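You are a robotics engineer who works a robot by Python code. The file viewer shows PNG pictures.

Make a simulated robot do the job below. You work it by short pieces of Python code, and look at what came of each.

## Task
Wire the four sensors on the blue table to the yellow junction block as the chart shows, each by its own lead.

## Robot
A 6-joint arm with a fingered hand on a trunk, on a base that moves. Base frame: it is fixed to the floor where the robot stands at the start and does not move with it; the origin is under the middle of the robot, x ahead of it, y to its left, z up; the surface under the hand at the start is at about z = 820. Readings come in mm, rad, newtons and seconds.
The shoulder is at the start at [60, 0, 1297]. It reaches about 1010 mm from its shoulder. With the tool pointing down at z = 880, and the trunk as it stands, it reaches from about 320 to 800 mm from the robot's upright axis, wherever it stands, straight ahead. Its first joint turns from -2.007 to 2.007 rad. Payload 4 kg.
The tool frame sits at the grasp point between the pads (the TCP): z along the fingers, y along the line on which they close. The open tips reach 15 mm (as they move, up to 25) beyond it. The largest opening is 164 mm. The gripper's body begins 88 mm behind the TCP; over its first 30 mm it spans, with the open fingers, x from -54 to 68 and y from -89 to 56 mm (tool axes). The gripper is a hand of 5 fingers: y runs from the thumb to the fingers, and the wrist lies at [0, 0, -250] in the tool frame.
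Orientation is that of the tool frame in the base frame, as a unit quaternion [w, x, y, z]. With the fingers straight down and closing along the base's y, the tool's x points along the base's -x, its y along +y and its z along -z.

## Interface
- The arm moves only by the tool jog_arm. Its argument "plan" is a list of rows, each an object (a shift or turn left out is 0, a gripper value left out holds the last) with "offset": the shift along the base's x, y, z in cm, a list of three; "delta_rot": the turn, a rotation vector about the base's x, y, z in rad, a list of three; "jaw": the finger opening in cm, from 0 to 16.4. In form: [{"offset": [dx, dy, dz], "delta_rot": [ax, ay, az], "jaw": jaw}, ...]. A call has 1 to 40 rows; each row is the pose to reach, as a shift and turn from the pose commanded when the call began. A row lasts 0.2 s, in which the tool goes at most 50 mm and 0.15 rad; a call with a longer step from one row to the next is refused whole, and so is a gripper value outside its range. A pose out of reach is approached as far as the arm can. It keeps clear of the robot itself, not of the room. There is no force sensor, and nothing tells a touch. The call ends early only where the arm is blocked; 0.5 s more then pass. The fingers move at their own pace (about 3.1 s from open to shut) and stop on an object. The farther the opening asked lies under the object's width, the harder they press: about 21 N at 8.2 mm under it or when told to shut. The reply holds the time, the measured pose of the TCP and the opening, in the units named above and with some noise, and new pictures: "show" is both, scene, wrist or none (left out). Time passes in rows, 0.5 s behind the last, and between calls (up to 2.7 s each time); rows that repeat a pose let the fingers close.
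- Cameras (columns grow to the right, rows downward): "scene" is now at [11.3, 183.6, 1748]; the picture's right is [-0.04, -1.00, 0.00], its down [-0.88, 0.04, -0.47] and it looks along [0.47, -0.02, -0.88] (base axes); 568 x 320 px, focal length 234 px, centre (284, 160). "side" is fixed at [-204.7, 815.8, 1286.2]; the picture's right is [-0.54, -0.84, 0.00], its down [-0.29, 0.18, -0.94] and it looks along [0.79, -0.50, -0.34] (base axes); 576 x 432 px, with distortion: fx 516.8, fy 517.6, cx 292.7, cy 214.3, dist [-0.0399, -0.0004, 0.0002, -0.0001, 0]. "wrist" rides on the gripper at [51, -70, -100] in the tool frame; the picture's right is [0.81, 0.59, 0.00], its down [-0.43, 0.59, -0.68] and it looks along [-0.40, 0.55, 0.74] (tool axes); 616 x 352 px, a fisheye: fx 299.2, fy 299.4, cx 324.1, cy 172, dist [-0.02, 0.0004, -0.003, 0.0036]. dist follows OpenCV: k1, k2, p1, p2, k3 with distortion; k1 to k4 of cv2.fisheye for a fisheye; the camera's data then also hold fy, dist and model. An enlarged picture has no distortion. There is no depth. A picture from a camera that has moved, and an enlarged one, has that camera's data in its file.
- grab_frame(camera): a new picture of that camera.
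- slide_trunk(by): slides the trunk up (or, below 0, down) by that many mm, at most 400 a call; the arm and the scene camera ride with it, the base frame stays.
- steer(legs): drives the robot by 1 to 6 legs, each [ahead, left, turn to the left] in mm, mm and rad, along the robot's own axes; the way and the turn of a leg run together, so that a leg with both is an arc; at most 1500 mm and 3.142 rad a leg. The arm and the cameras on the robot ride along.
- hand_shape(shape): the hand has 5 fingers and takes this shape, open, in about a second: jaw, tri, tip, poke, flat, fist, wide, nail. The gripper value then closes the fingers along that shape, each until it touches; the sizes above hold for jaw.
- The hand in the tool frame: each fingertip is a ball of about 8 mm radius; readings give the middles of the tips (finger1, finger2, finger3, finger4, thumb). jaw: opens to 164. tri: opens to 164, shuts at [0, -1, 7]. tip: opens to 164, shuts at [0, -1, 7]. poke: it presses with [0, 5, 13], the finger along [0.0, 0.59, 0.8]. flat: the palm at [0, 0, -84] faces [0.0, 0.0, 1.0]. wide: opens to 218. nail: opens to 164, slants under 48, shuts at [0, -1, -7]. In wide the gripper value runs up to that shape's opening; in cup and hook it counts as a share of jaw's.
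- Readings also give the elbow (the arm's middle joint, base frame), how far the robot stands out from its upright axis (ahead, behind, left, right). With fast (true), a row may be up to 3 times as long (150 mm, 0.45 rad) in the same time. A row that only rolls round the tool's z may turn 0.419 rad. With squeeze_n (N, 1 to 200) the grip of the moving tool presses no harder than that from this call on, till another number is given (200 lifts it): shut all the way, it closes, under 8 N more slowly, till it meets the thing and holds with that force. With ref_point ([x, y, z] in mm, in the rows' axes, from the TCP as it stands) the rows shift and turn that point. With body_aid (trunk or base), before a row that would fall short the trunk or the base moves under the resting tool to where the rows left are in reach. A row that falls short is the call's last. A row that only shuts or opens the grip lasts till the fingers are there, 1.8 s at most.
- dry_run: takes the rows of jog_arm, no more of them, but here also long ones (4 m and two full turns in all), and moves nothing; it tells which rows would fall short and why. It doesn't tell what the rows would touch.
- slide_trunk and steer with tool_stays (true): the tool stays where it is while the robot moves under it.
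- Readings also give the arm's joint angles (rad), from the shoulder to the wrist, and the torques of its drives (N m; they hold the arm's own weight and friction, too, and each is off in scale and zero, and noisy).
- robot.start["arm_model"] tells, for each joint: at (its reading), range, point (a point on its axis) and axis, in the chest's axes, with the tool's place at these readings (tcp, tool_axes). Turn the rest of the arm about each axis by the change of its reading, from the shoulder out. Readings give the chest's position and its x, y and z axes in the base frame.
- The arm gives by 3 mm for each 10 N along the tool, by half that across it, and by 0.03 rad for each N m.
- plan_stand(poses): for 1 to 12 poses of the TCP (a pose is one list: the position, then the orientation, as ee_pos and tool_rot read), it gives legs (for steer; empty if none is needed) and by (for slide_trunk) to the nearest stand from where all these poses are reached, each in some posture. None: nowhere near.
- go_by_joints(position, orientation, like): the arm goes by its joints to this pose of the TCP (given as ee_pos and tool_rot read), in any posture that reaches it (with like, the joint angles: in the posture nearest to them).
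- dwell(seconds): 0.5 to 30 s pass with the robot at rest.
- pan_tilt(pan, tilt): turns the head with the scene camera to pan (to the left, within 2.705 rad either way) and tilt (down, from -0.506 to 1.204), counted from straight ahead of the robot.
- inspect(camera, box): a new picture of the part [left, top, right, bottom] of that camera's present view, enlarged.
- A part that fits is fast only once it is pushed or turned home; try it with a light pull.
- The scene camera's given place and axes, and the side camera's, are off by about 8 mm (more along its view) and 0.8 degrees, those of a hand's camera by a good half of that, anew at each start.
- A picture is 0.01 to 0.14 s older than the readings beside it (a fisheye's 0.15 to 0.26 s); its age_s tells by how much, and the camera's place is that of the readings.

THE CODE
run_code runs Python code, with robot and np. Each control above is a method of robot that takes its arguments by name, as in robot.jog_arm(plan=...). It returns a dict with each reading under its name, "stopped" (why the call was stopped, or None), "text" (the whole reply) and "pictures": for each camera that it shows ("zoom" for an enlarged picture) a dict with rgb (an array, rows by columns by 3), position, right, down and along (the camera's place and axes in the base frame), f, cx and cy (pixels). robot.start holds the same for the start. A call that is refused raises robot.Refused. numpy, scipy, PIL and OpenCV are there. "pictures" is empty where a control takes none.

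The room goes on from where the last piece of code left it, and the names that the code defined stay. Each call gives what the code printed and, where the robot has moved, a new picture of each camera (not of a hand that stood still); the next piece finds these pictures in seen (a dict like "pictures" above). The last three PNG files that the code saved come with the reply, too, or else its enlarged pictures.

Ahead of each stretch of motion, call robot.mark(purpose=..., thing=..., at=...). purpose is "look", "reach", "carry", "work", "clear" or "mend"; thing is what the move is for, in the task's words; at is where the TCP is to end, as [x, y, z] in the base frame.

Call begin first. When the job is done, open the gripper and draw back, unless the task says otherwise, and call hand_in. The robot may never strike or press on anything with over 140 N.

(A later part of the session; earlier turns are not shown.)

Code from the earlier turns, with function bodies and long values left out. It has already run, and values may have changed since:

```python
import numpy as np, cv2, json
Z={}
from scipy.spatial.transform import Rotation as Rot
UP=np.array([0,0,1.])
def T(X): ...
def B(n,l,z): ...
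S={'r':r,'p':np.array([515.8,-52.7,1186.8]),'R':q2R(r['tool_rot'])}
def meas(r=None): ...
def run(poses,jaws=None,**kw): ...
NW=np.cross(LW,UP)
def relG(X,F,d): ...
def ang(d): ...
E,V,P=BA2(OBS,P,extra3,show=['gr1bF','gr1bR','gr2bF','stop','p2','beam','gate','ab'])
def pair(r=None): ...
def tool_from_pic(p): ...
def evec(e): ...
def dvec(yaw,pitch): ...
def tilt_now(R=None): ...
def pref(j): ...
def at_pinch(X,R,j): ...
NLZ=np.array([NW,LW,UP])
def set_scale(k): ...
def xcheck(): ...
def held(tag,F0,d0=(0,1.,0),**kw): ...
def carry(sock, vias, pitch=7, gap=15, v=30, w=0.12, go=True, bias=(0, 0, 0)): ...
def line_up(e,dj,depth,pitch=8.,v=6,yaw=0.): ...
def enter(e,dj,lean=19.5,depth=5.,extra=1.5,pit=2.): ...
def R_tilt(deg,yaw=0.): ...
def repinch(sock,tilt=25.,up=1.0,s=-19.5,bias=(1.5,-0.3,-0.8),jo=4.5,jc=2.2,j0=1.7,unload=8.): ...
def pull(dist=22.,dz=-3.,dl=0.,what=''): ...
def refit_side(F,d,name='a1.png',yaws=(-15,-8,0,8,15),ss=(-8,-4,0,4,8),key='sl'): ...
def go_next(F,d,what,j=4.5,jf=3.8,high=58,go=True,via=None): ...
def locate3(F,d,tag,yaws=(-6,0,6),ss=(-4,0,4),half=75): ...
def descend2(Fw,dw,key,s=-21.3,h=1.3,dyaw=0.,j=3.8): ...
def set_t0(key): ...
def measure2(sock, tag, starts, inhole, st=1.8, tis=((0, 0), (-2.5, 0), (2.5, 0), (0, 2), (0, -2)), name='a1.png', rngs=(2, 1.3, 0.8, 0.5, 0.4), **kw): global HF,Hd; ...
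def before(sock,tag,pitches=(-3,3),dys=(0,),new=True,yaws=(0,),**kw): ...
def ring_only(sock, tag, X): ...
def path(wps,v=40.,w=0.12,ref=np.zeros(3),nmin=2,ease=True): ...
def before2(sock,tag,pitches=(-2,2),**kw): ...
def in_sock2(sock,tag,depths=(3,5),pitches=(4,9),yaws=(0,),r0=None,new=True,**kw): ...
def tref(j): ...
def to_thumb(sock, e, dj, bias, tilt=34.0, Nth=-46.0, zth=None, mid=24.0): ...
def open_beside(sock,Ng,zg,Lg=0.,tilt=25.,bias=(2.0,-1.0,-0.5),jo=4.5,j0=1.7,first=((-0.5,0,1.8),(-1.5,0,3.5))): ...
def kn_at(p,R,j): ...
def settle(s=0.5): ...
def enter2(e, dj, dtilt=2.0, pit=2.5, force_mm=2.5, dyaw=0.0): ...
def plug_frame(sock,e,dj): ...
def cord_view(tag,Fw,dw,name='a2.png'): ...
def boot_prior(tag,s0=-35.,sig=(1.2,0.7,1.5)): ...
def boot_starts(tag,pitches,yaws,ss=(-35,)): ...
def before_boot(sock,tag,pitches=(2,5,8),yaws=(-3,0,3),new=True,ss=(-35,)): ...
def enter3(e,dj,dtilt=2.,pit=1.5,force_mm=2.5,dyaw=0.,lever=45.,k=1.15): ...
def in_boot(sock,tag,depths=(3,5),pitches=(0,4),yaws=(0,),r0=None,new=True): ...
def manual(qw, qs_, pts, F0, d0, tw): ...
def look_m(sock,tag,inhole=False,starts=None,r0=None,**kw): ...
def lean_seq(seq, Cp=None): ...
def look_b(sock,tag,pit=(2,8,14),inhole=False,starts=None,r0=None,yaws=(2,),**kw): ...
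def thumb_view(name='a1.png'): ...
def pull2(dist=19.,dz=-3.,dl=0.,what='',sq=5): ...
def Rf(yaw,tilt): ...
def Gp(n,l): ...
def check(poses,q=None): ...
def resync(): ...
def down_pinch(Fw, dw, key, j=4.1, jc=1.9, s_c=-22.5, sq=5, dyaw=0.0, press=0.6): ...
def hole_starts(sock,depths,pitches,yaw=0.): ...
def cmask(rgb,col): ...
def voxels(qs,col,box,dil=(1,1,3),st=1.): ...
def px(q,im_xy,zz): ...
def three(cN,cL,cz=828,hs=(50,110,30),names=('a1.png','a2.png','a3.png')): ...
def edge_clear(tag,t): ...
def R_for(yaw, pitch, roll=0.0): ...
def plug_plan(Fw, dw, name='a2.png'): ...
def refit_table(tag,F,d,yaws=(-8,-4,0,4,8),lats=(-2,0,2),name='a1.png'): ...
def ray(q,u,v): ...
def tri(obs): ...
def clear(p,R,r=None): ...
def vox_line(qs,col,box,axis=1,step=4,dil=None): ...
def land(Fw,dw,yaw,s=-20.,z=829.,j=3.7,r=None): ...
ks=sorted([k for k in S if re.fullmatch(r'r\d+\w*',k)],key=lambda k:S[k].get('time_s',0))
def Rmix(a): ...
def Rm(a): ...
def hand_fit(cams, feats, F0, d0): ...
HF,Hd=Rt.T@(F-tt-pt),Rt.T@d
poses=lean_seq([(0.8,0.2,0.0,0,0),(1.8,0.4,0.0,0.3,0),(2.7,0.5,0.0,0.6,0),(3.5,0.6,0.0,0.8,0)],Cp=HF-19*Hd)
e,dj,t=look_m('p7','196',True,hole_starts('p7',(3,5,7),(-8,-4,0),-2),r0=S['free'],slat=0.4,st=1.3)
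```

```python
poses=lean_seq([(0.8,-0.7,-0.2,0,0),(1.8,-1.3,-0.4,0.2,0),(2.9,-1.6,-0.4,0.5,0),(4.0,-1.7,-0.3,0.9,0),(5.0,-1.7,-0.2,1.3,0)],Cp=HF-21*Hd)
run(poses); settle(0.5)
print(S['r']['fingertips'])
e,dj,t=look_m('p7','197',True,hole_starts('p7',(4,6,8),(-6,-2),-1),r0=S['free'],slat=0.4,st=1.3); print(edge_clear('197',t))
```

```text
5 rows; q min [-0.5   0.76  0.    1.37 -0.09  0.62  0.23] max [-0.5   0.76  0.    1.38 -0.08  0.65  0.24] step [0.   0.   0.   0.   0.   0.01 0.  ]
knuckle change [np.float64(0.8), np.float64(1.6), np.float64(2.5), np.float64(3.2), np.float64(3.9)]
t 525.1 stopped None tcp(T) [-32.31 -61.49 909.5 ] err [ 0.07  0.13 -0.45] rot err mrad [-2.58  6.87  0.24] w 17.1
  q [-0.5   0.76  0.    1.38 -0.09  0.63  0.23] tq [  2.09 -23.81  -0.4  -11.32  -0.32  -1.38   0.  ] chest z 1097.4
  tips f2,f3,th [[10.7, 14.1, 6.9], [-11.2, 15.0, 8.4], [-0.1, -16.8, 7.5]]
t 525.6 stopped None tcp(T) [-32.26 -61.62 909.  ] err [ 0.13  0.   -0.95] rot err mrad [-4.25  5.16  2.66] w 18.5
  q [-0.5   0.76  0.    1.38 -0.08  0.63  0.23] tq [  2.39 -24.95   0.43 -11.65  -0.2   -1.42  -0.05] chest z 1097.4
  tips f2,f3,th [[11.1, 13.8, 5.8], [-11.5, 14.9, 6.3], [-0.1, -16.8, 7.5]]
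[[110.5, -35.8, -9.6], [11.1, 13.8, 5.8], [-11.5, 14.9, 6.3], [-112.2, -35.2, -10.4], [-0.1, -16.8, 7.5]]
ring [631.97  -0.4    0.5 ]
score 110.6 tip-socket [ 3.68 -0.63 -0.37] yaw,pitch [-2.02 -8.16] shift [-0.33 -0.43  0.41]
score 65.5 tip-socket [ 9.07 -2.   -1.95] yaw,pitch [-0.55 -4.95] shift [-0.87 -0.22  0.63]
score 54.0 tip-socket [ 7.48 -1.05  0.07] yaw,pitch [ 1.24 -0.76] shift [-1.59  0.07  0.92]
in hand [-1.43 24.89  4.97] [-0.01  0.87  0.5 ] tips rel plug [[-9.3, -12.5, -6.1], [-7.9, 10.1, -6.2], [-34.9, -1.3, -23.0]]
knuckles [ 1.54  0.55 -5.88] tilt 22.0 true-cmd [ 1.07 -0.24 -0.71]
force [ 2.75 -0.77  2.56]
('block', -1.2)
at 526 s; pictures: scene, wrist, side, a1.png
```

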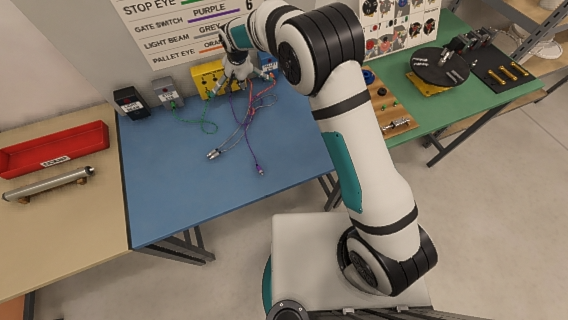

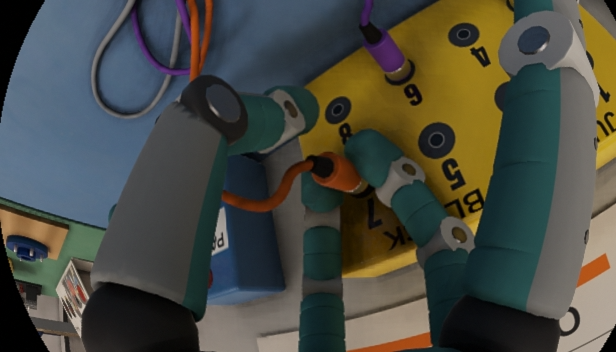

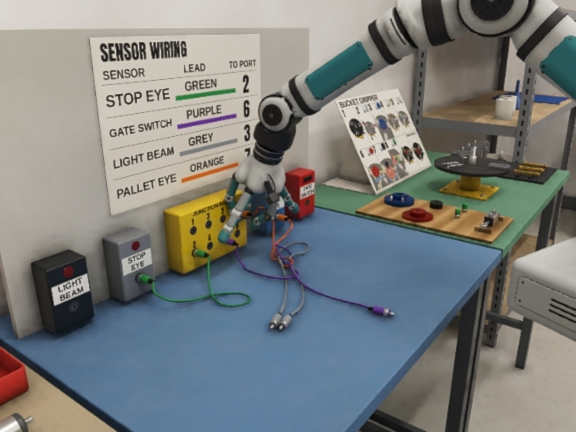

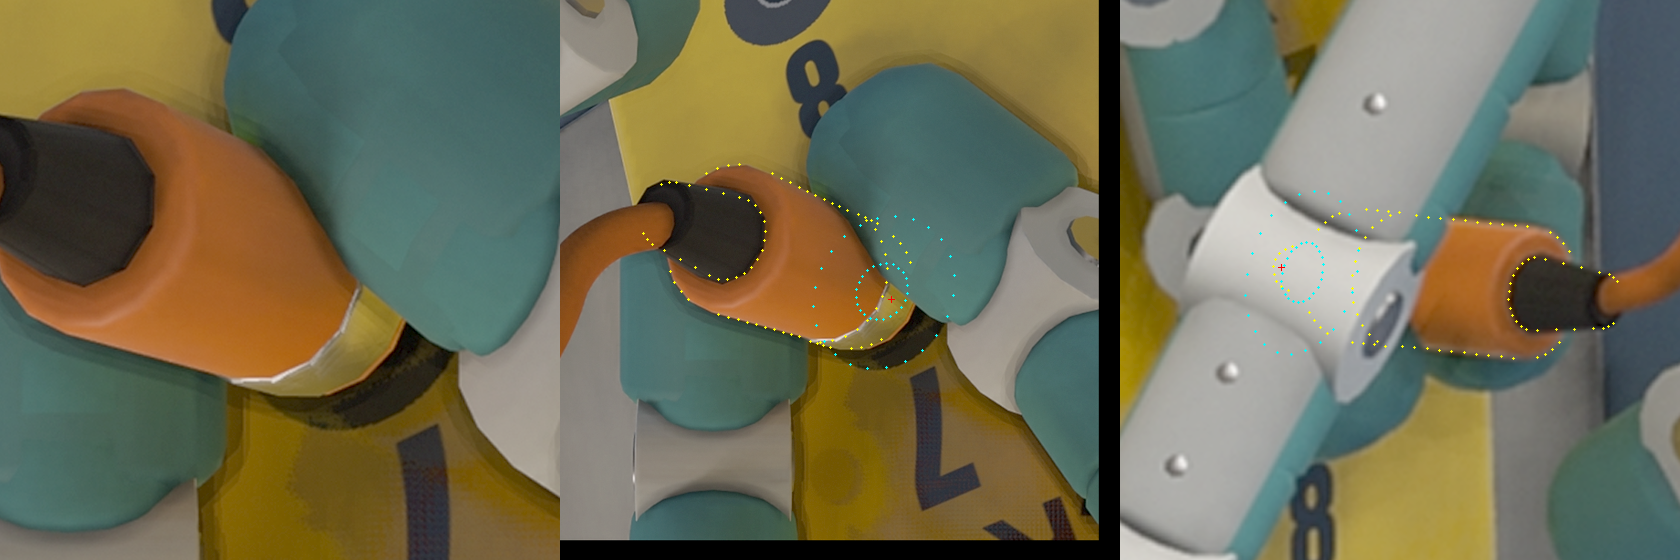

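```python
pt,Rt=tool_from_pic(Z['w197']); Xtrue=pt+t+Rt@pair(); Xcmd=S['p']+S['R']@pref(1.8); print(T(Xtrue),T(Xcmd),ang(S['R'][:,1]))
Xg=B(-27.5,T(P['p7'])[1]+0.8,910.0)-evec((0.5,-0.3,-0.3))
R0=S['R'].copy(); Rg=Rf(-1.,20.)
def Rm(a): return Rot.from_rotvec(Rot.from_matrix(Rg@R0.T).as_rotvec()*a).as_matrix()@R0
pg,_=at_pinch(Xg,Rg,3.6); p0=S['p'].copy(); print(NLZ@(pg-p0))
poses=[(p0+a*(pg-p0),Rm(b)) for a,b in ((0.1,0),(0.3,0.1),(0.6,0.5),(0.88,0.85),(0.98,1),(1,1))]
check(poses); print([clear(*q_,S['r188']) for q_ in poses])
robot.mark(purpose='mend',thing='new pinch on the orange plug at port 7',at=pg.tolist())
run(poses,[3.6]+[None]*5); settle(0.5); S['free']=S['r']
pt,Rt=meas(); d0=dvec(0,6); HF=Rt.T@(P['p7']+3.5*NW-10*d0-pt); Hd=Rt.T@d0
e,dj,t=look_m('p7','198',True,hole_starts('p7',(2,4),(-2,4,10,16),0),slat=0.5,st=1.3); print(edge_clear('198',t))
```

```text
[-15.76 -62.51 908.93] [-17.16 -62.09 908.77] [-2.1  22.03]
[-17.65  -0.67  -0.43]
6 rows; q min [-0.51  0.73  0.    1.39 -0.09  0.62  0.22] max [-0.5   0.75  0.    1.42 -0.09  0.65  0.24] step [0.   0.01 0.   0.01 0.   0.01 0.01]
[('block', -3.8), ('block', -0.3), ('block', 4.8), ('block', 9.5), ('block', 11.1), ('block', 11.5)]
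t 527.0 stopped None tcp(T) [-48.86 -62.79 909.2 ] err [ 1.17 -0.5  -0.32] rot err mrad [-5.7  -0.86 -2.49] w 36.8
  q [-0.51  0.73  0.    1.42 -0.09  0.65  0.23] tq [  1.63 -22.21  -0.32  -9.29  -0.08  -0.46   0.  ] chest z 1097.4
  tips f2,f3,th [[15.8, 23.8, 6.8], [-15.0, 22.3, 7.1], [-0.6, -25.1, 7.2]]
t 527.6 stopped None tcp(T) [-49.08 -62.81 909.3 ] err [ 0.95 -0.52 -0.22] rot err mrad [-4.12  4.82 -0.23] w 35.9
  q [-0.51  0.73  0.    1.42 -0.09  0.65  0.23] tq [  1.66 -21.73   0.3   -9.9   -0.05  -0.42  -0.05] chest z 1097.4
  tips f2,f3,th [[14.8, 20.8, 6.9], [-15.0, 21.2, 5.7], [-0.6, -25.1, 7.2]]
ring [759.04   0.2    0.05]
score 87.1 tip-socket [ 3.96 -0.34 -0.09] yaw,pitch [ 1.23 -1.06] shift [-0.72  0.19  0.4 ]
score 48.4 tip-socket [-1.62 -3.04  1.91] yaw,pitch [-7.58 11.68] shift [ 0.98 -0.45 -0.28]
score 48.4 tip-socket [ 3.24 -0.74  1.91] yaw,pitch [-1.93  5.  ] shift [ 0.67 -0.31 -0.16]
in hand [-0.88 41.28 11.16] [0.04 0.93 0.35] tips rel plug [[-20.0, -16.5, -3.3], [-21.3, 13.3, -2.0], [-63.4, -2.7, -19.8]]
knuckles [-10.63 -10.51 -17.07] tilt 20.0 true-cmd [ 1.18 -0.4  -0.07]
('block', 10.6)
at 528 s; pictures: scene, wrist, side, a1.png
```

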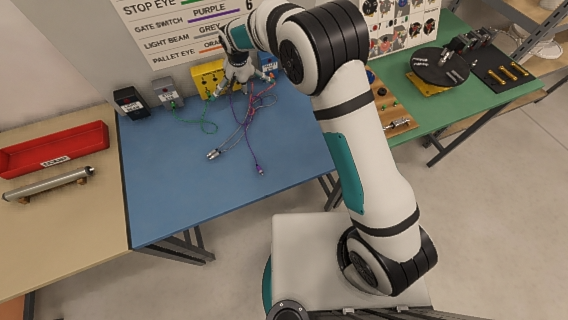

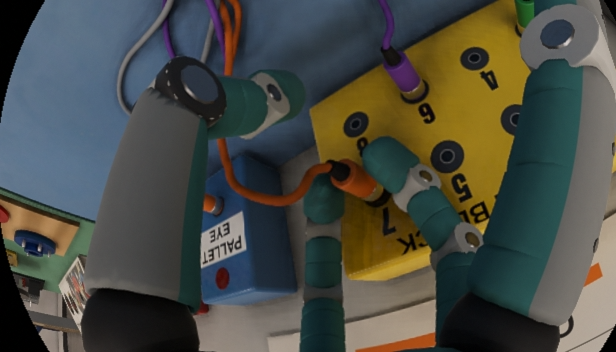

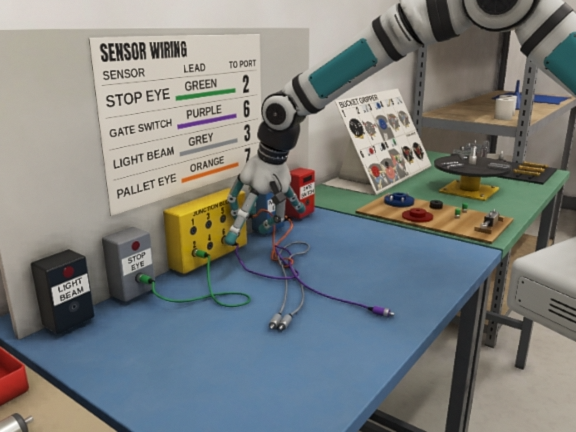

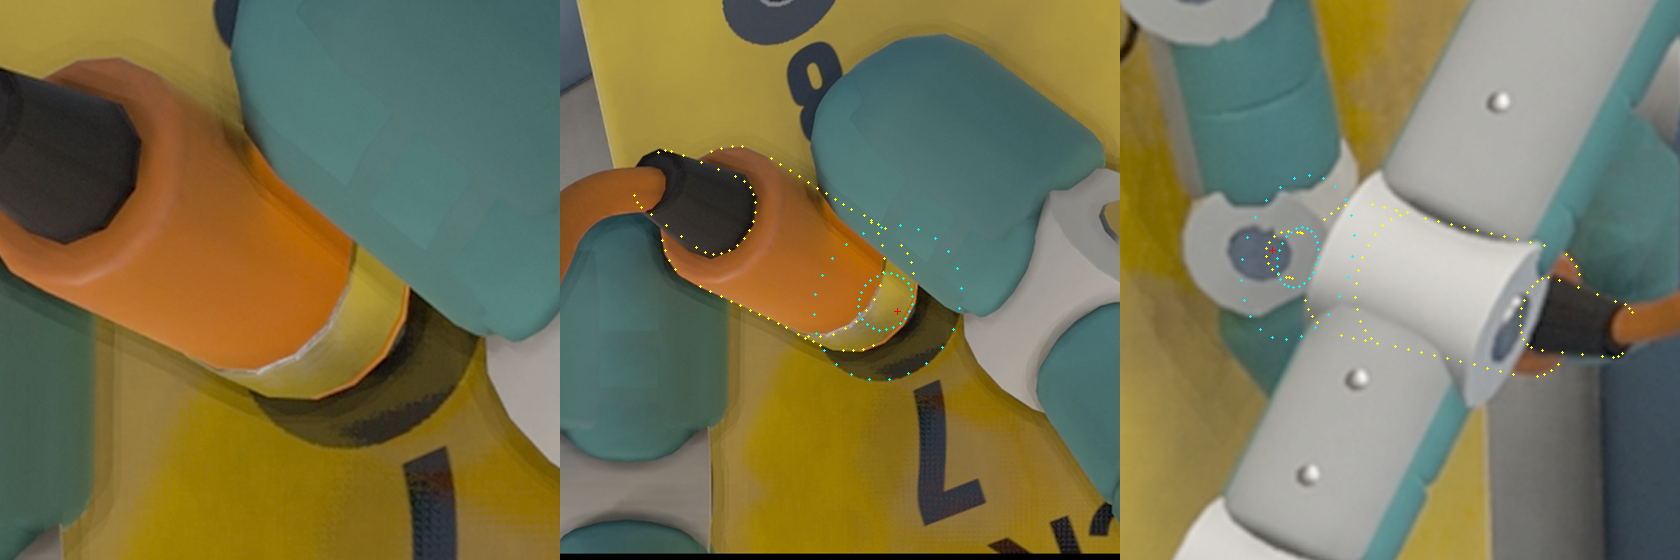

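```python
dP=dj.copy(); FP=P['p7']+evec(e)-10*dP; rtP=np.cross(dP,UP); rtP/=np.linalg.norm(rtP); upP=np.cross(rtP,dP)
def thref(j): return np.array([0,-(8+5*j),6.8])
Rg=Rf(-0.5,26.); Xth=FP-51.0*dP-2.3*upP-1.0*rtP; off=evec((1.0,-0.4,0.2))
pg=Xth-off-Rg@thref(1.9); p0=S['p'].copy(); R0=S['R'].copy(); print(NLZ@(pg-p0))
def Rm(a): return Rot.from_rotvec(Rot.from_matrix(Rg@R0.T).as_rotvec()*a).as_matrix()@R0
poses=[(p0+a*(pg-p0),Rm(a)) for a in (0.03,0.2,0.45,0.72,0.92,1,1,1)]
check(poses); print([clear(*q_,S['r188']) for q_ in poses])
print('pair closed',relG(pg+off+Rg@pref(1.9),FP,dP),'pair open',relG(pg+off+Rg@pref(3.9),FP,dP))
rr=dict(S['r197']); print('push',[clear(pg+off+k*NW,Rg,rr) for k in (0,5,11,13)])
```

```text
[ 4.49 -1.85 15.58]
8 rows; q min [-0.51  0.67  0.    1.43 -0.14  0.52  0.22] max [-0.51  0.73  0.    1.51 -0.09  0.64  0.26] step [0.   0.02 0.   0.02 0.01 0.04 0.01]
[('block', 11.5), ('block', 11.3), ('block', 10.7), ('block', 10.2), ('block', 9.8), ('block', 9.7), ('block', 9.7), ('block', 9.7)]
pair closed [-22.89  -0.14  12.07] pair open [-15.68   0.08  15.75]
push [('block', 14.1), ('block', 9.1), ('block', 3.1), ('block', 1.1)]
at 528 s; pictures: none, as the robot has not moved
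```

```python
robot.mark(purpose='reach',thing='back of the orange plug at port 7',at=pg.tolist())
run(poses,[3.9]+[None]*5+[1.9,None],squeeze_n=14); settle(0.5); S['free']=S['r']
pt,Rt=meas(); HF=Rt.T@(FP-pt-off); Hd=Rt.T@dP
e,dj,t=look_m('p7','199',True,hole_starts('p7',(2,4),(-2,4,10),0),slat=0.5,st=1.3); print(edge_clear('199',t))
thumb_view('a2.png')
```

```text
t 530.7 stopped None tcp(T) [-45.34 -63.38 925.  ] err [ 0.2   0.77 -0.1 ] rot err mrad [-2.28  5.92 -2.23] w 18.4
  q [-0.51  0.67  0.    1.51 -0.13  0.52  0.25] tq [  1.76 -20.41   0.08 -10.95  -0.2   -0.72  -0.01] chest z 1097.4
  tips f2,f3,th [[9.8, 13.3, 6.1], [-9.0, 13.0, 5.6], [0.0, -16.6, 5.8]]
t 531.2 stopped None tcp(T) [-44.93 -63.43 924.8 ] err [ 0.61  0.72 -0.3 ] rot err mrad [-3.39  8.52  0.6 ] w 18.5
  q [-0.51  0.67  0.    1.51 -0.13  0.53  0.25] tq [  1.3  -21.09   0.1   -9.88  -0.13  -0.66  -0.09] chest z 1097.4
  tips f2,f3,th [[10.7, 13.9, 6.7], [-10.3, 14.3, 5.9], [-0.2, -18.1, 7.1]]
ring [0.   3.95 3.95]
score 72.0 tip-socket [ 4.29 -0.26  0.6 ] yaw,pitch [2.4  1.74] shift [-1.17 -0.57  0.76]
score 46.3 tip-socket [ 4.96  0.04 -2.34] yaw,pitch [1.02 0.13] shift [-0.71  0.7  -0.96]
score 41.5 tip-socket [4.54 0.37 0.75] yaw,pitch [3.83 2.22] shift [4.88 0.64 2.18]
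in hand [ 0.45 29.66 28.52] [0.05 0.91 0.4 ] tips rel plug [[-22.7, -11.5, 13.6], [-23.7, 9.5, 14.5], [-52.3, -2.1, 0.3]]
knuckles [-16.52 -14.8  -19.82] tilt 26.0 true-cmd [ 0.58 -0.34  0.94]
('block', 14.9)
at 531 s; pictures: scene, wrist, side, a1.png, a2.png
```

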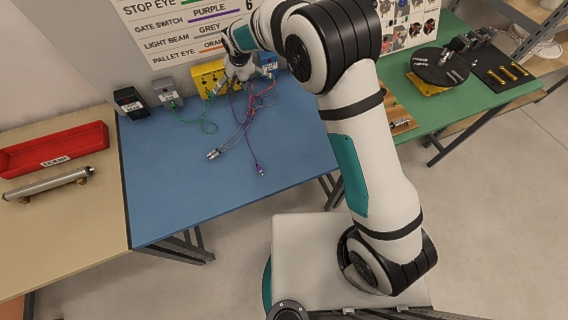

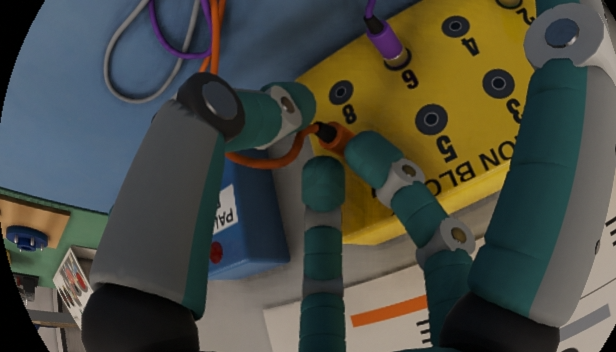

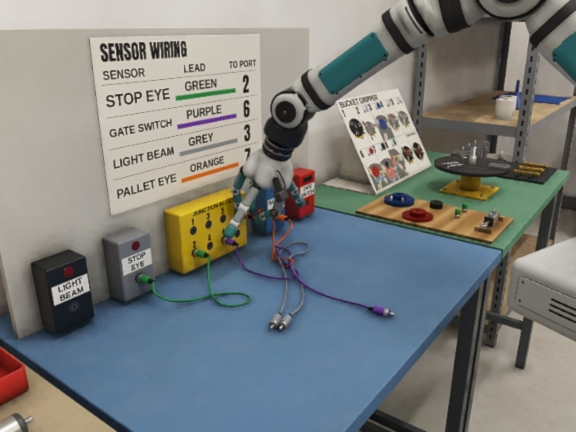

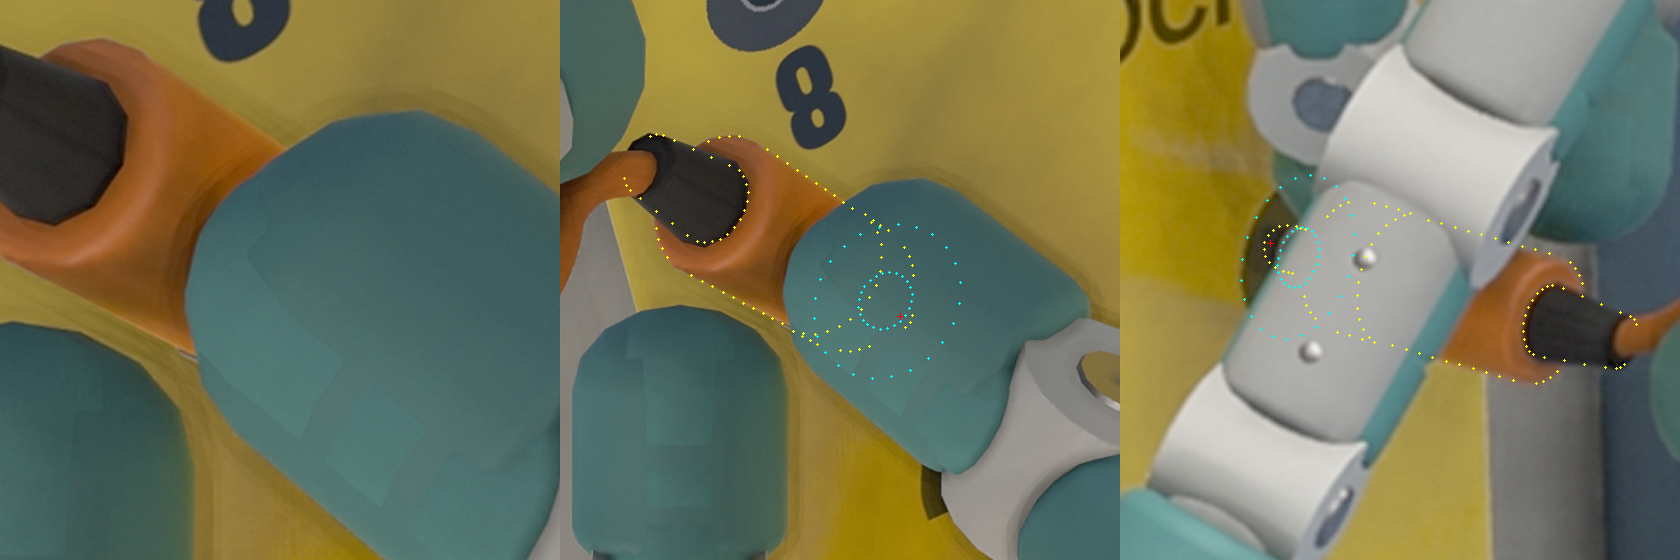

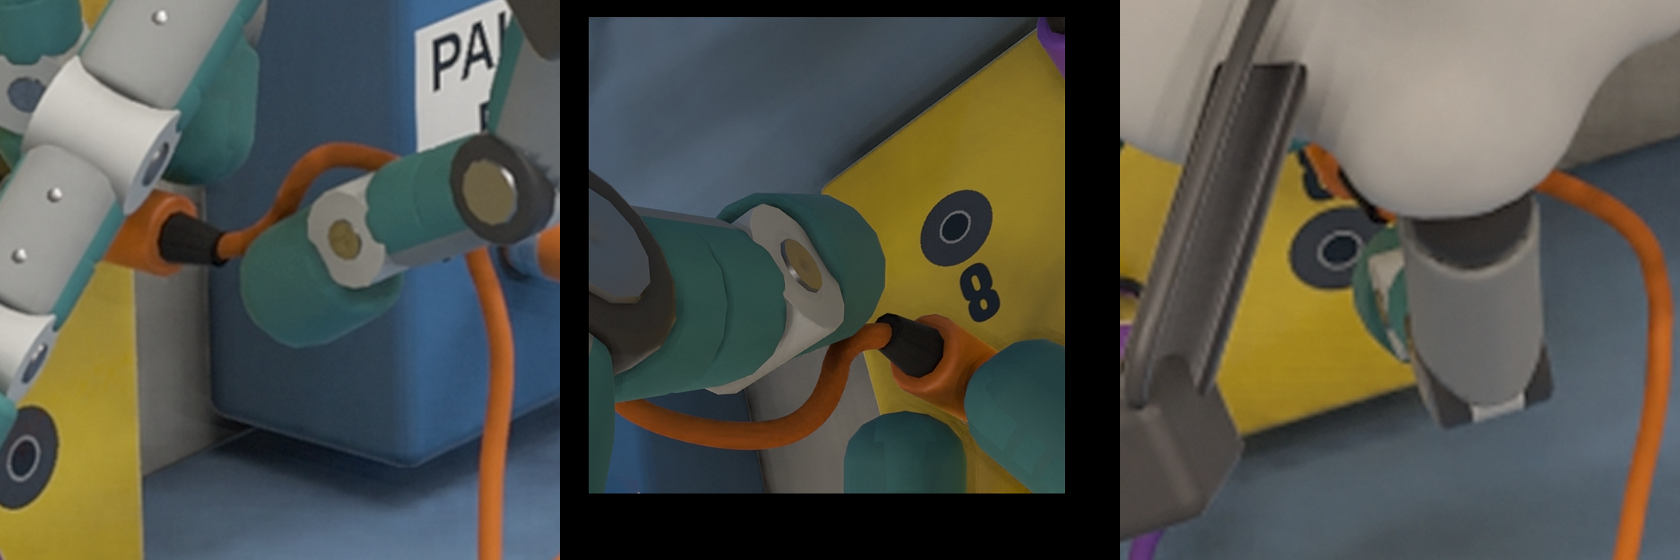

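```python
poses=lean_seq([(2.2,-0.5,-0.4,0,0),(4.4,-1,-0.8,0,0),(6.4,-1,-0.8,0,0),(8.4,-1,-0.3,0,0),(10.3,-1,0.5,0,0),(12,-1,1.3,0,0)],Cp=thref(1.9))
robot.mark(purpose='work',thing='press the orange plug home in port 7',at=poses[-1][0].tolist())
run(poses); settle(0.5)
pt,Rt=meas(); HF=Rt.T@(FP+2*NW-pt-off); Hd=Rt.T@dP
e,dj,t=look_m('p7','200',True,hole_starts('p7',(4,6.5,9.5),(-4,0,5),0),r0=S['free'],slat=0.4,st=1.3); print(edge_clear('200',t))
thumb_view('a2.png')
```

```text
6 rows; q min [-0.51  0.68  0.    1.46 -0.13  0.52  0.24] max [-0.5   0.7   0.    1.5  -0.13  0.54  0.25] step [0.   0.01 0.   0.01 0.   0.   0.  ]
knuckle change [np.float64(2.2), np.float64(4.4), np.float64(6.4), np.float64(8.4), np.float64(10.3), np.float64(12.0)]
t 532.9 stopped None tcp(T) [-36.61 -65.74 924.2 ] err [-3.07 -0.59 -2.2 ] rot err mrad [-6.82 13.82 -1.41] w 19.2
  q [-0.5   0.7   0.    1.46 -0.12  0.56  0.24] tq [  1.63 -22.45  -0.21 -13.86  -0.18  -2.49   0.  ] chest z 1098.5
  tips f2,f3,th [[9.8, 14.4, 7.4], [-10.3, 14.3, 5.9], [0.1, -21.1, 8.3]]
t 533.5 stopped None tcp(T) [-37.14 -65.75 924.2 ] err [-3.61 -0.6  -2.2 ] rot err mrad [-8.42 14.94 -1.66] w 18.3
  q [-0.5   0.7   0.    1.46 -0.12  0.56  0.24] tq [  1.79 -23.18  -0.62 -13.82  -0.3   -2.79  -0.03] chest z 1098.6
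  tips f2,f3,th [[9.9, 15.3, 6.9], [-10.3, 14.3, 5.9], [-0.5, -17.7, 6.4]]
ring [0.   3.95 3.95]
score 76.0 tip-socket [5.32 0.   0.75] yaw,pitch [0.9  5.49] shift [ 1.25 -0.45  0.29]
score 65.0 tip-socket [6.48 0.   0.9 ] yaw,pitch [0.15 5.27] shift [2.18 0.05 0.79]
score 54.6 tip-socket [ 6.2  -0.25  0.79] yaw,pitch [-0.75  4.9 ] shift [-0.27 -0.19 -0.03]
in hand [ 2.25 21.86 23.43] [0.03 0.94 0.33] tips rel plug [[-11.5, -8.0, 13.4], [-13.3, 12.1, 14.0], [-43.0, 1.5, 2.8]]
knuckles [-5.19 -3.25 -8.07] tilt 26.0 true-cmd [-1.04 -0.64 -1.84]
force [9.17 0.46 0.46]
('block', 3.3)
at 533 s; pictures: scene, wrist, side, a1.png, a2.png
```

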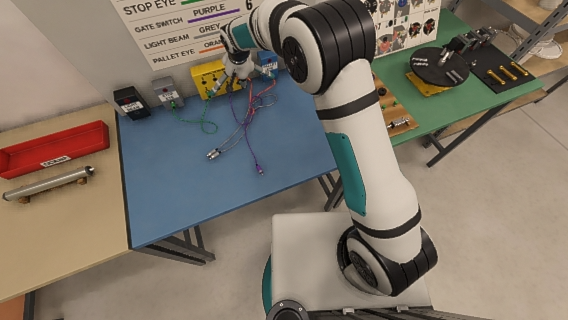

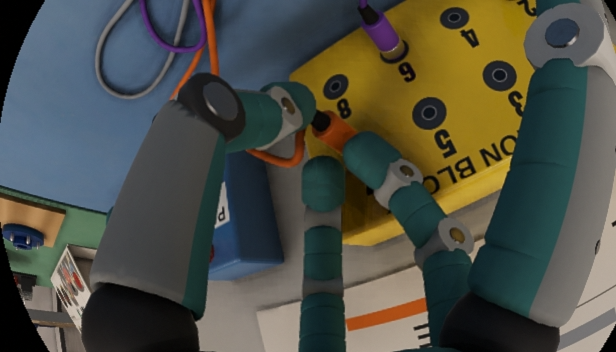

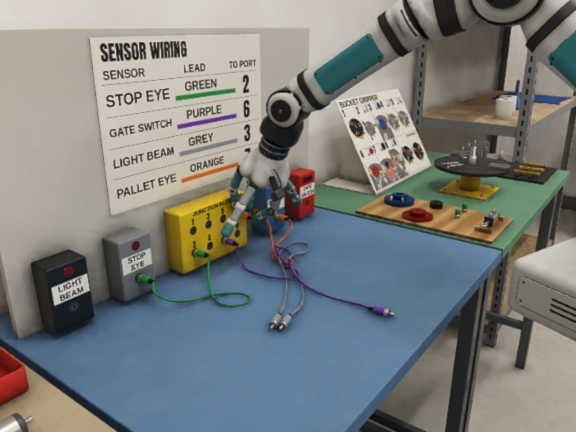

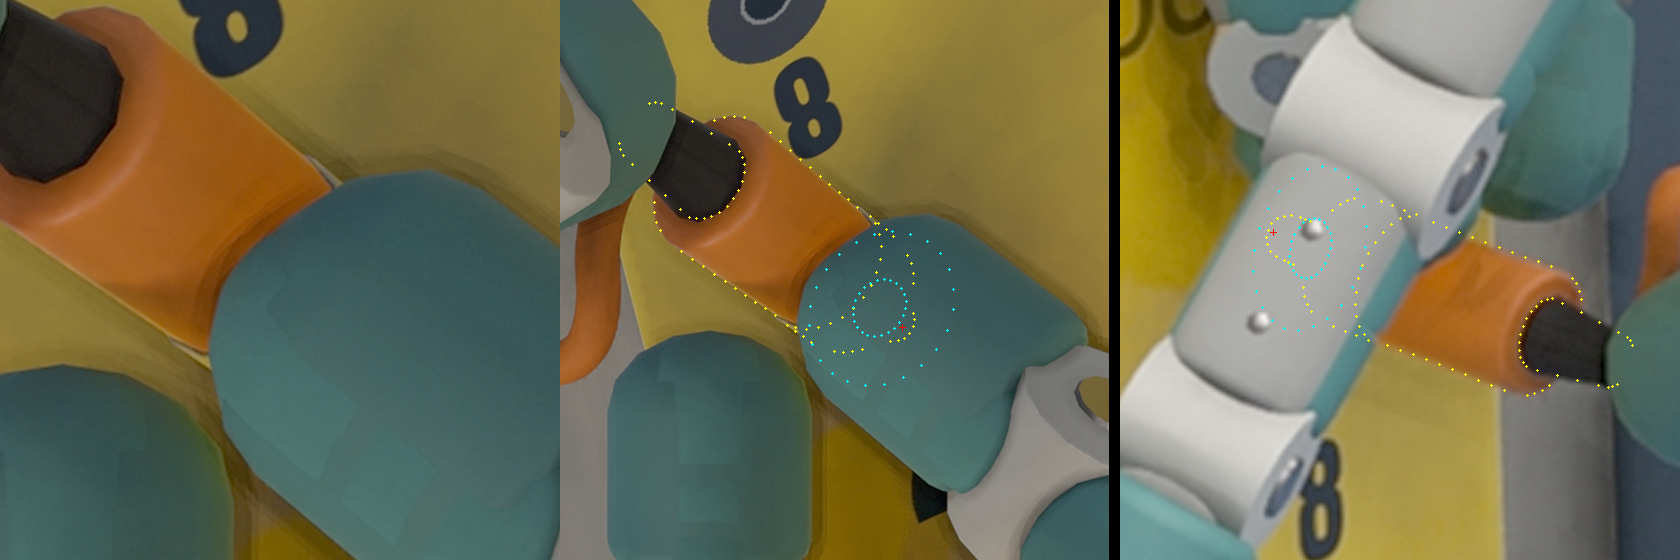

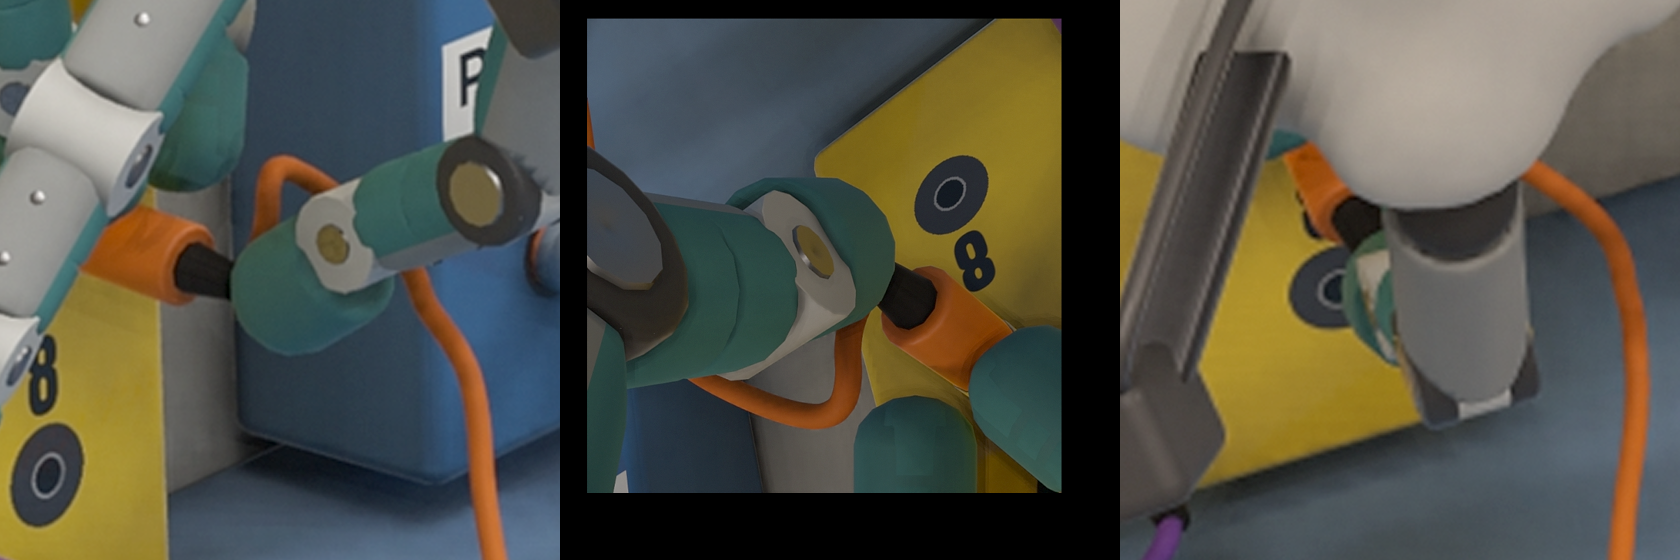

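```python
poses=lean_seq([(0.6,0.1,1.2,0.6,0),(1.4,0.2,2.4,1.2,0),(2.4,0.3,3.4,1.9,0),(3.4,0.3,4.2,2.6,0),(4.4,0.3,4.7,3.2,0)],Cp=thref(2.1))
run(poses); settle(0.5)
pt,Rt=meas(); HF=Rt.T@(FP+4*NW-pt-off); Hd=Rt.T@dP
e,dj,t=look_m('p7','201',True,hole_starts('p7',(5,7,9.5),(-3,0,4),0),r0=S['free'],slat=0.4,st=1.3); print(edge_clear('201',t))
```

```text
5 rows; q min [-0.5   0.68  0.    1.46 -0.16  0.47  0.25] max [-0.5   0.7   0.    1.49 -0.13  0.52  0.27] step [0.   0.   0.   0.01 0.01 0.02 0.01]
knuckle change [np.float64(0.2), np.float64(0.7), np.float64(1.2), np.float64(1.8), np.float64(2.4)]
t 534.9 stopped None tcp(T) [-34.8  -65.79 930.6 ] err [-4.85 -0.94 -1.24] rot err mrad [-10.67  10.02  -1.75] w 19.2
  q [-0.51  0.67  0.    1.5  -0.16  0.48  0.28] tq [  2.01 -22.56   0.2  -14.75  -0.37  -3.09  -0.01] chest z 1096.5
  tips f2,f3,th [[11.1, 14.1, 7.4], [-10.3, 14.3, 5.9], [-0.2, -16.6, 5.7]]
t 535.4 stopped None tcp(T) [-34.8  -65.79 930.6 ] err [-4.85 -0.94 -1.24] rot err mrad [-10.67  10.02  -1.75] w 19.2
  q [-0.51  0.67  0.    1.5  -0.16  0.48  0.28] tq [  2.1  -22.21  -0.15 -14.53  -0.31  -3.18  -0.05] chest z 1096.4
  tips f2,f3,th [[11.1, 14.1, 7.4], [-10.3, 14.3, 5.9], [-0.2, -16.6, 5.7]]
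ring [685.16   0.95   0.95]
score 89.7 tip-socket [8.89 0.63 0.28] yaw,pitch [ 1.95 -5.32] shift [0.28 0.26 0.89]
score 86.5 tip-socket [ 9.07  0.21 -0.47] yaw,pitch [ 1.61 -6.08] shift [0.36 0.21 0.76]
score 42.6 tip-socket [13.03 -0.15  0.14] yaw,pitch [4.17 1.28] shift [0.86 0.13 0.6 ]
in hand [ 2.57 19.06 30.68] [0.04 0.83 0.55] tips rel plug [[-16.7, -9.3, 16.6], [-18.3, 12.0, 18.0], [-43.6, 0.9, 1.0]]
knuckles [-6.84 -3.49 -7.02] tilt 29.2 true-cmd [-2.69 -0.8   0.08]
force [12.47  0.49 -1.22]
('block', 3.6)
at 535 s; pictures: scene, wrist, side, a1.png
```

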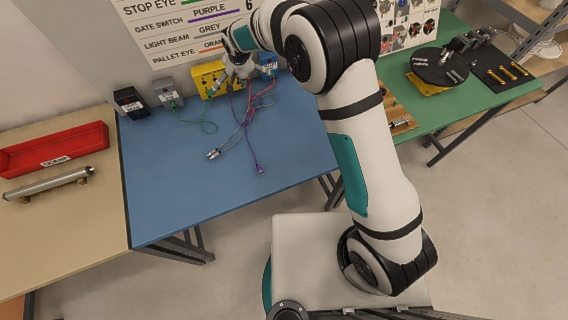

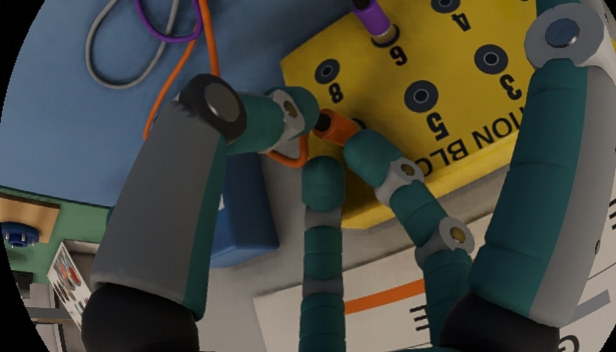

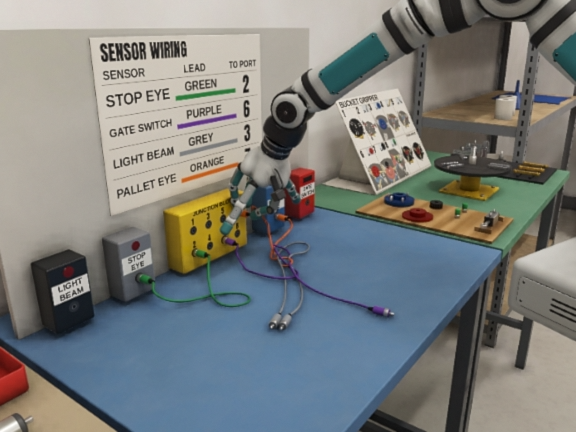

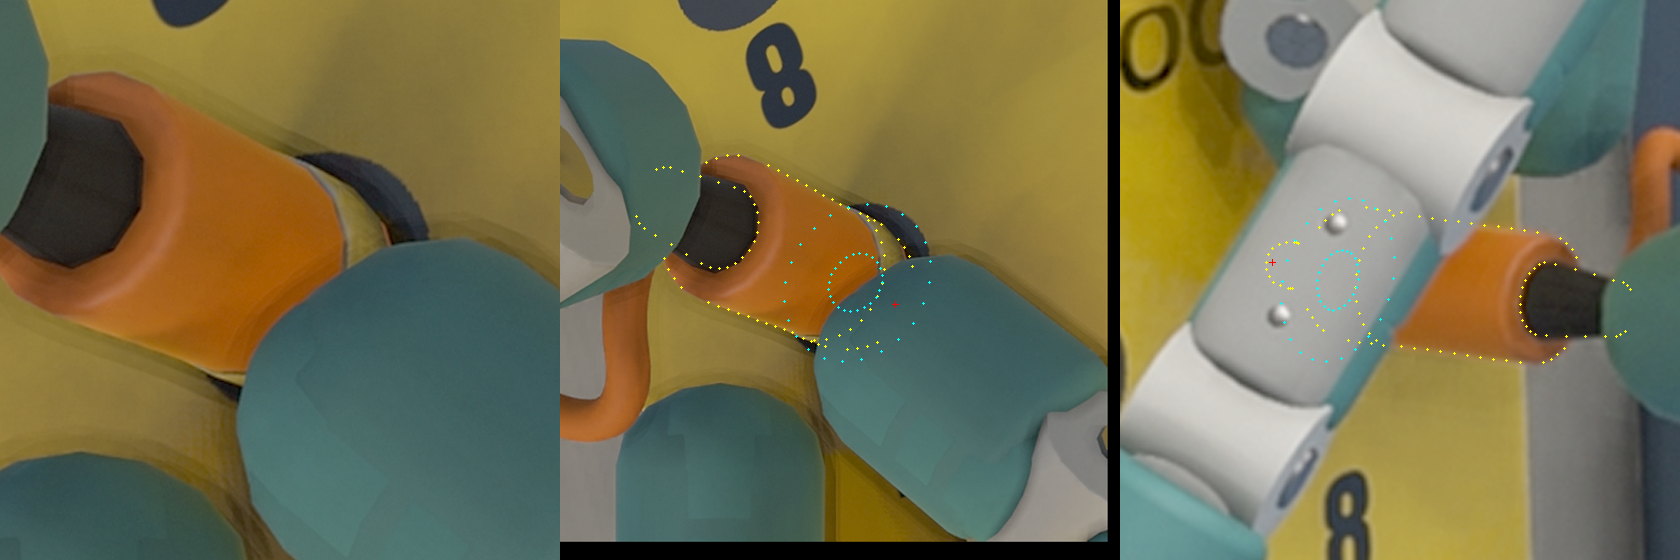

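```python
poses=lean_seq([(0.4,0.3,-1.0,0,0),(0.9,0.6,-2.0,0,0),(1.5,0.9,-2.8,0.2,0),(2.2,1.0,-3.3,0.4,0)],Cp=thref(2.0))
run(poses); settle(0.5)
e,dj,t=look_m('p7','202',True,hole_starts('p7',(8.5,10),(-4,0,3),0),r0=S['free'],slat=0.4,st=1.3); print(edge_clear('202',t))
```

```text
4 rows; q min [-0.51  0.69  0.    1.48 -0.17  0.46  0.28] max [-0.51  0.69  0.    1.49 -0.16  0.47  0.28] step [0.   0.   0.   0.   0.   0.01 0.  ]
knuckle change [np.float64(0.4), np.float64(0.9), np.float64(1.4), np.float64(1.9)]
t 536.5 stopped None tcp(T) [-32.34 -62.98 927.8 ] err [-4.49  0.87 -0.82] rot err mrad [-10.76  16.61   0.53] w 18.4
  q [-0.51  0.68  0.    1.49 -0.17  0.48  0.28] tq [  1.08 -21.99   0.25 -15.3   -0.26  -3.44  -0.04] chest z 1096.5
  tips f2,f3,th [[11.1, 14.1, 7.4], [-10.3, 14.3, 5.9], [0.5, -17.9, 6.8]]
t 537.0 stopped None tcp(T) [-32.34 -62.98 927.6 ] err [-4.49  0.87 -1.02] rot err mrad [-10.76  16.61   0.53] w 18.4
  q [-0.51  0.69  0.    1.49 -0.17  0.48  0.28] tq [  1.48 -22.43   0.45 -15.24  -0.29  -3.51  -0.06] chest z 1096.4
  tips f2,f3,th [[11.1, 14.1, 7.4], [-10.3, 14.3, 5.9], [0.5, -17.9, 6.8]]
ring [664.29  -0.1    1.1 ]
score 85.5 tip-socket [10.22  0.92  1.3 ] yaw,pitch [0.93 1.83] shift [ 0.26 -0.81  0.59]
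score 58.2 tip-socket [ 7.29 -0.78 -1.8 ] yaw,pitch [-4.41 -7.53] shift [-0.17 -0.52  1.02]
score 43.7 tip-socket [10.35  0.34 -2.37] yaw,pitch [ 1.84 -6.31] shift [ 0.36 -0.83  0.54]
in hand [ 1.5  20.86 26.96] [0.03 0.89 0.45] tips rel plug [[-14.5, -10.1, 14.4], [-15.6, 11.3, 16.0], [-43.7, -0.1, 0.7]]
knuckles [-5.27 -1.96 -5.52] tilt 29.6 true-cmd [-3.29 -0.26 -1.03]
force [13.73  1.42 -1.15]
('block', 2.1)
at 537 s; pictures: scene, wrist, side, a1.png
```

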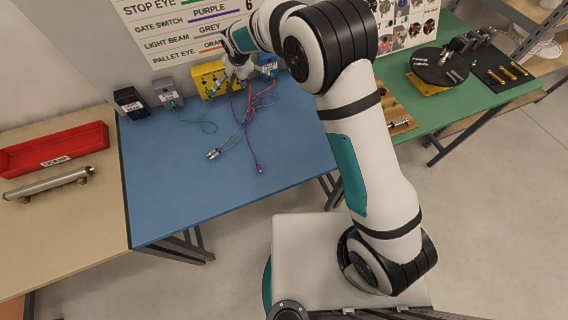

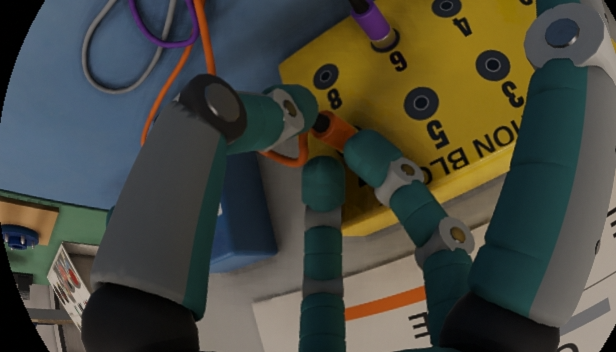

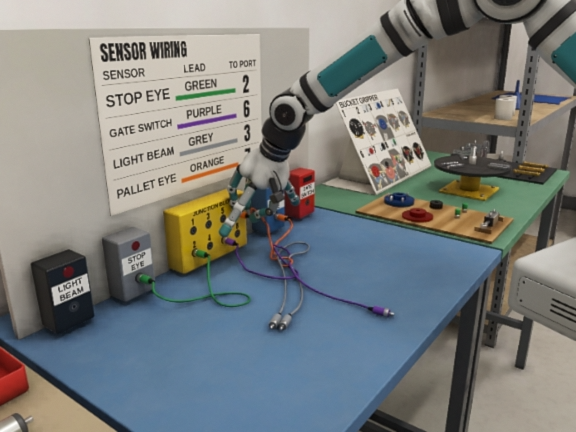

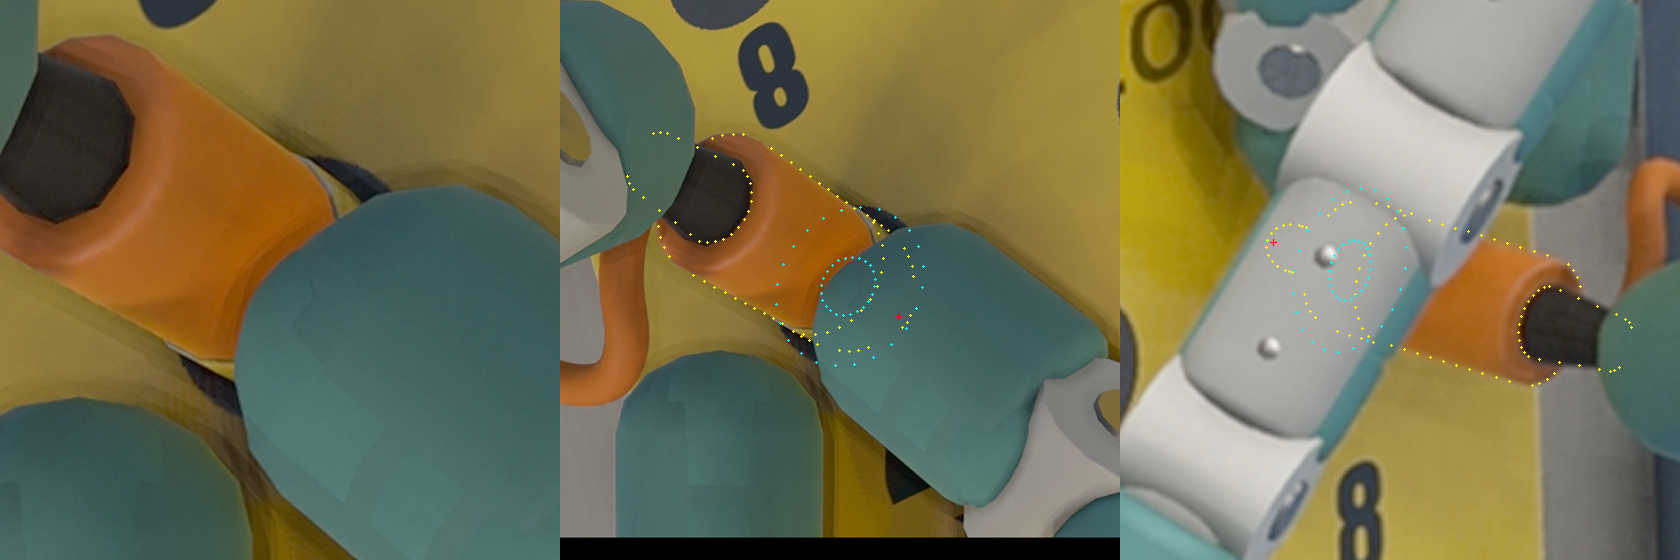

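```python
q3=three(-45,-80,910,hs=(45,70,22))
g,h=voxels(q3[:2],'orange',((-80,-15),(-125,-72),(885,935)),dil=(1,1)); G=g[h.all(0)]
for l in range(-124,-72,4):
    m=np.abs(G[:,1]-l)<1.6
    if m.any(): print(l,np.percentile(G[m][:,0],[10,50,90]),np.percentile(G[m][:,2],[10,50,90]))
```

```text
-96 [-18. -17. -16.] [909. 911. 913.]
-92 [-29. -19. -16.] [912. 915. 917.]
-88 [-34. -24. -19.] [915. 918. 920.]
-84 [-72. -32. -23.] [887. 921. 923.]
-80 [-76. -33. -25.] [889. 922. 925.]
-76 [-78. -33. -29.] [896.1 922.  927. ]
at 537 s; pictures: a1.png, a2.png, a3.png
```

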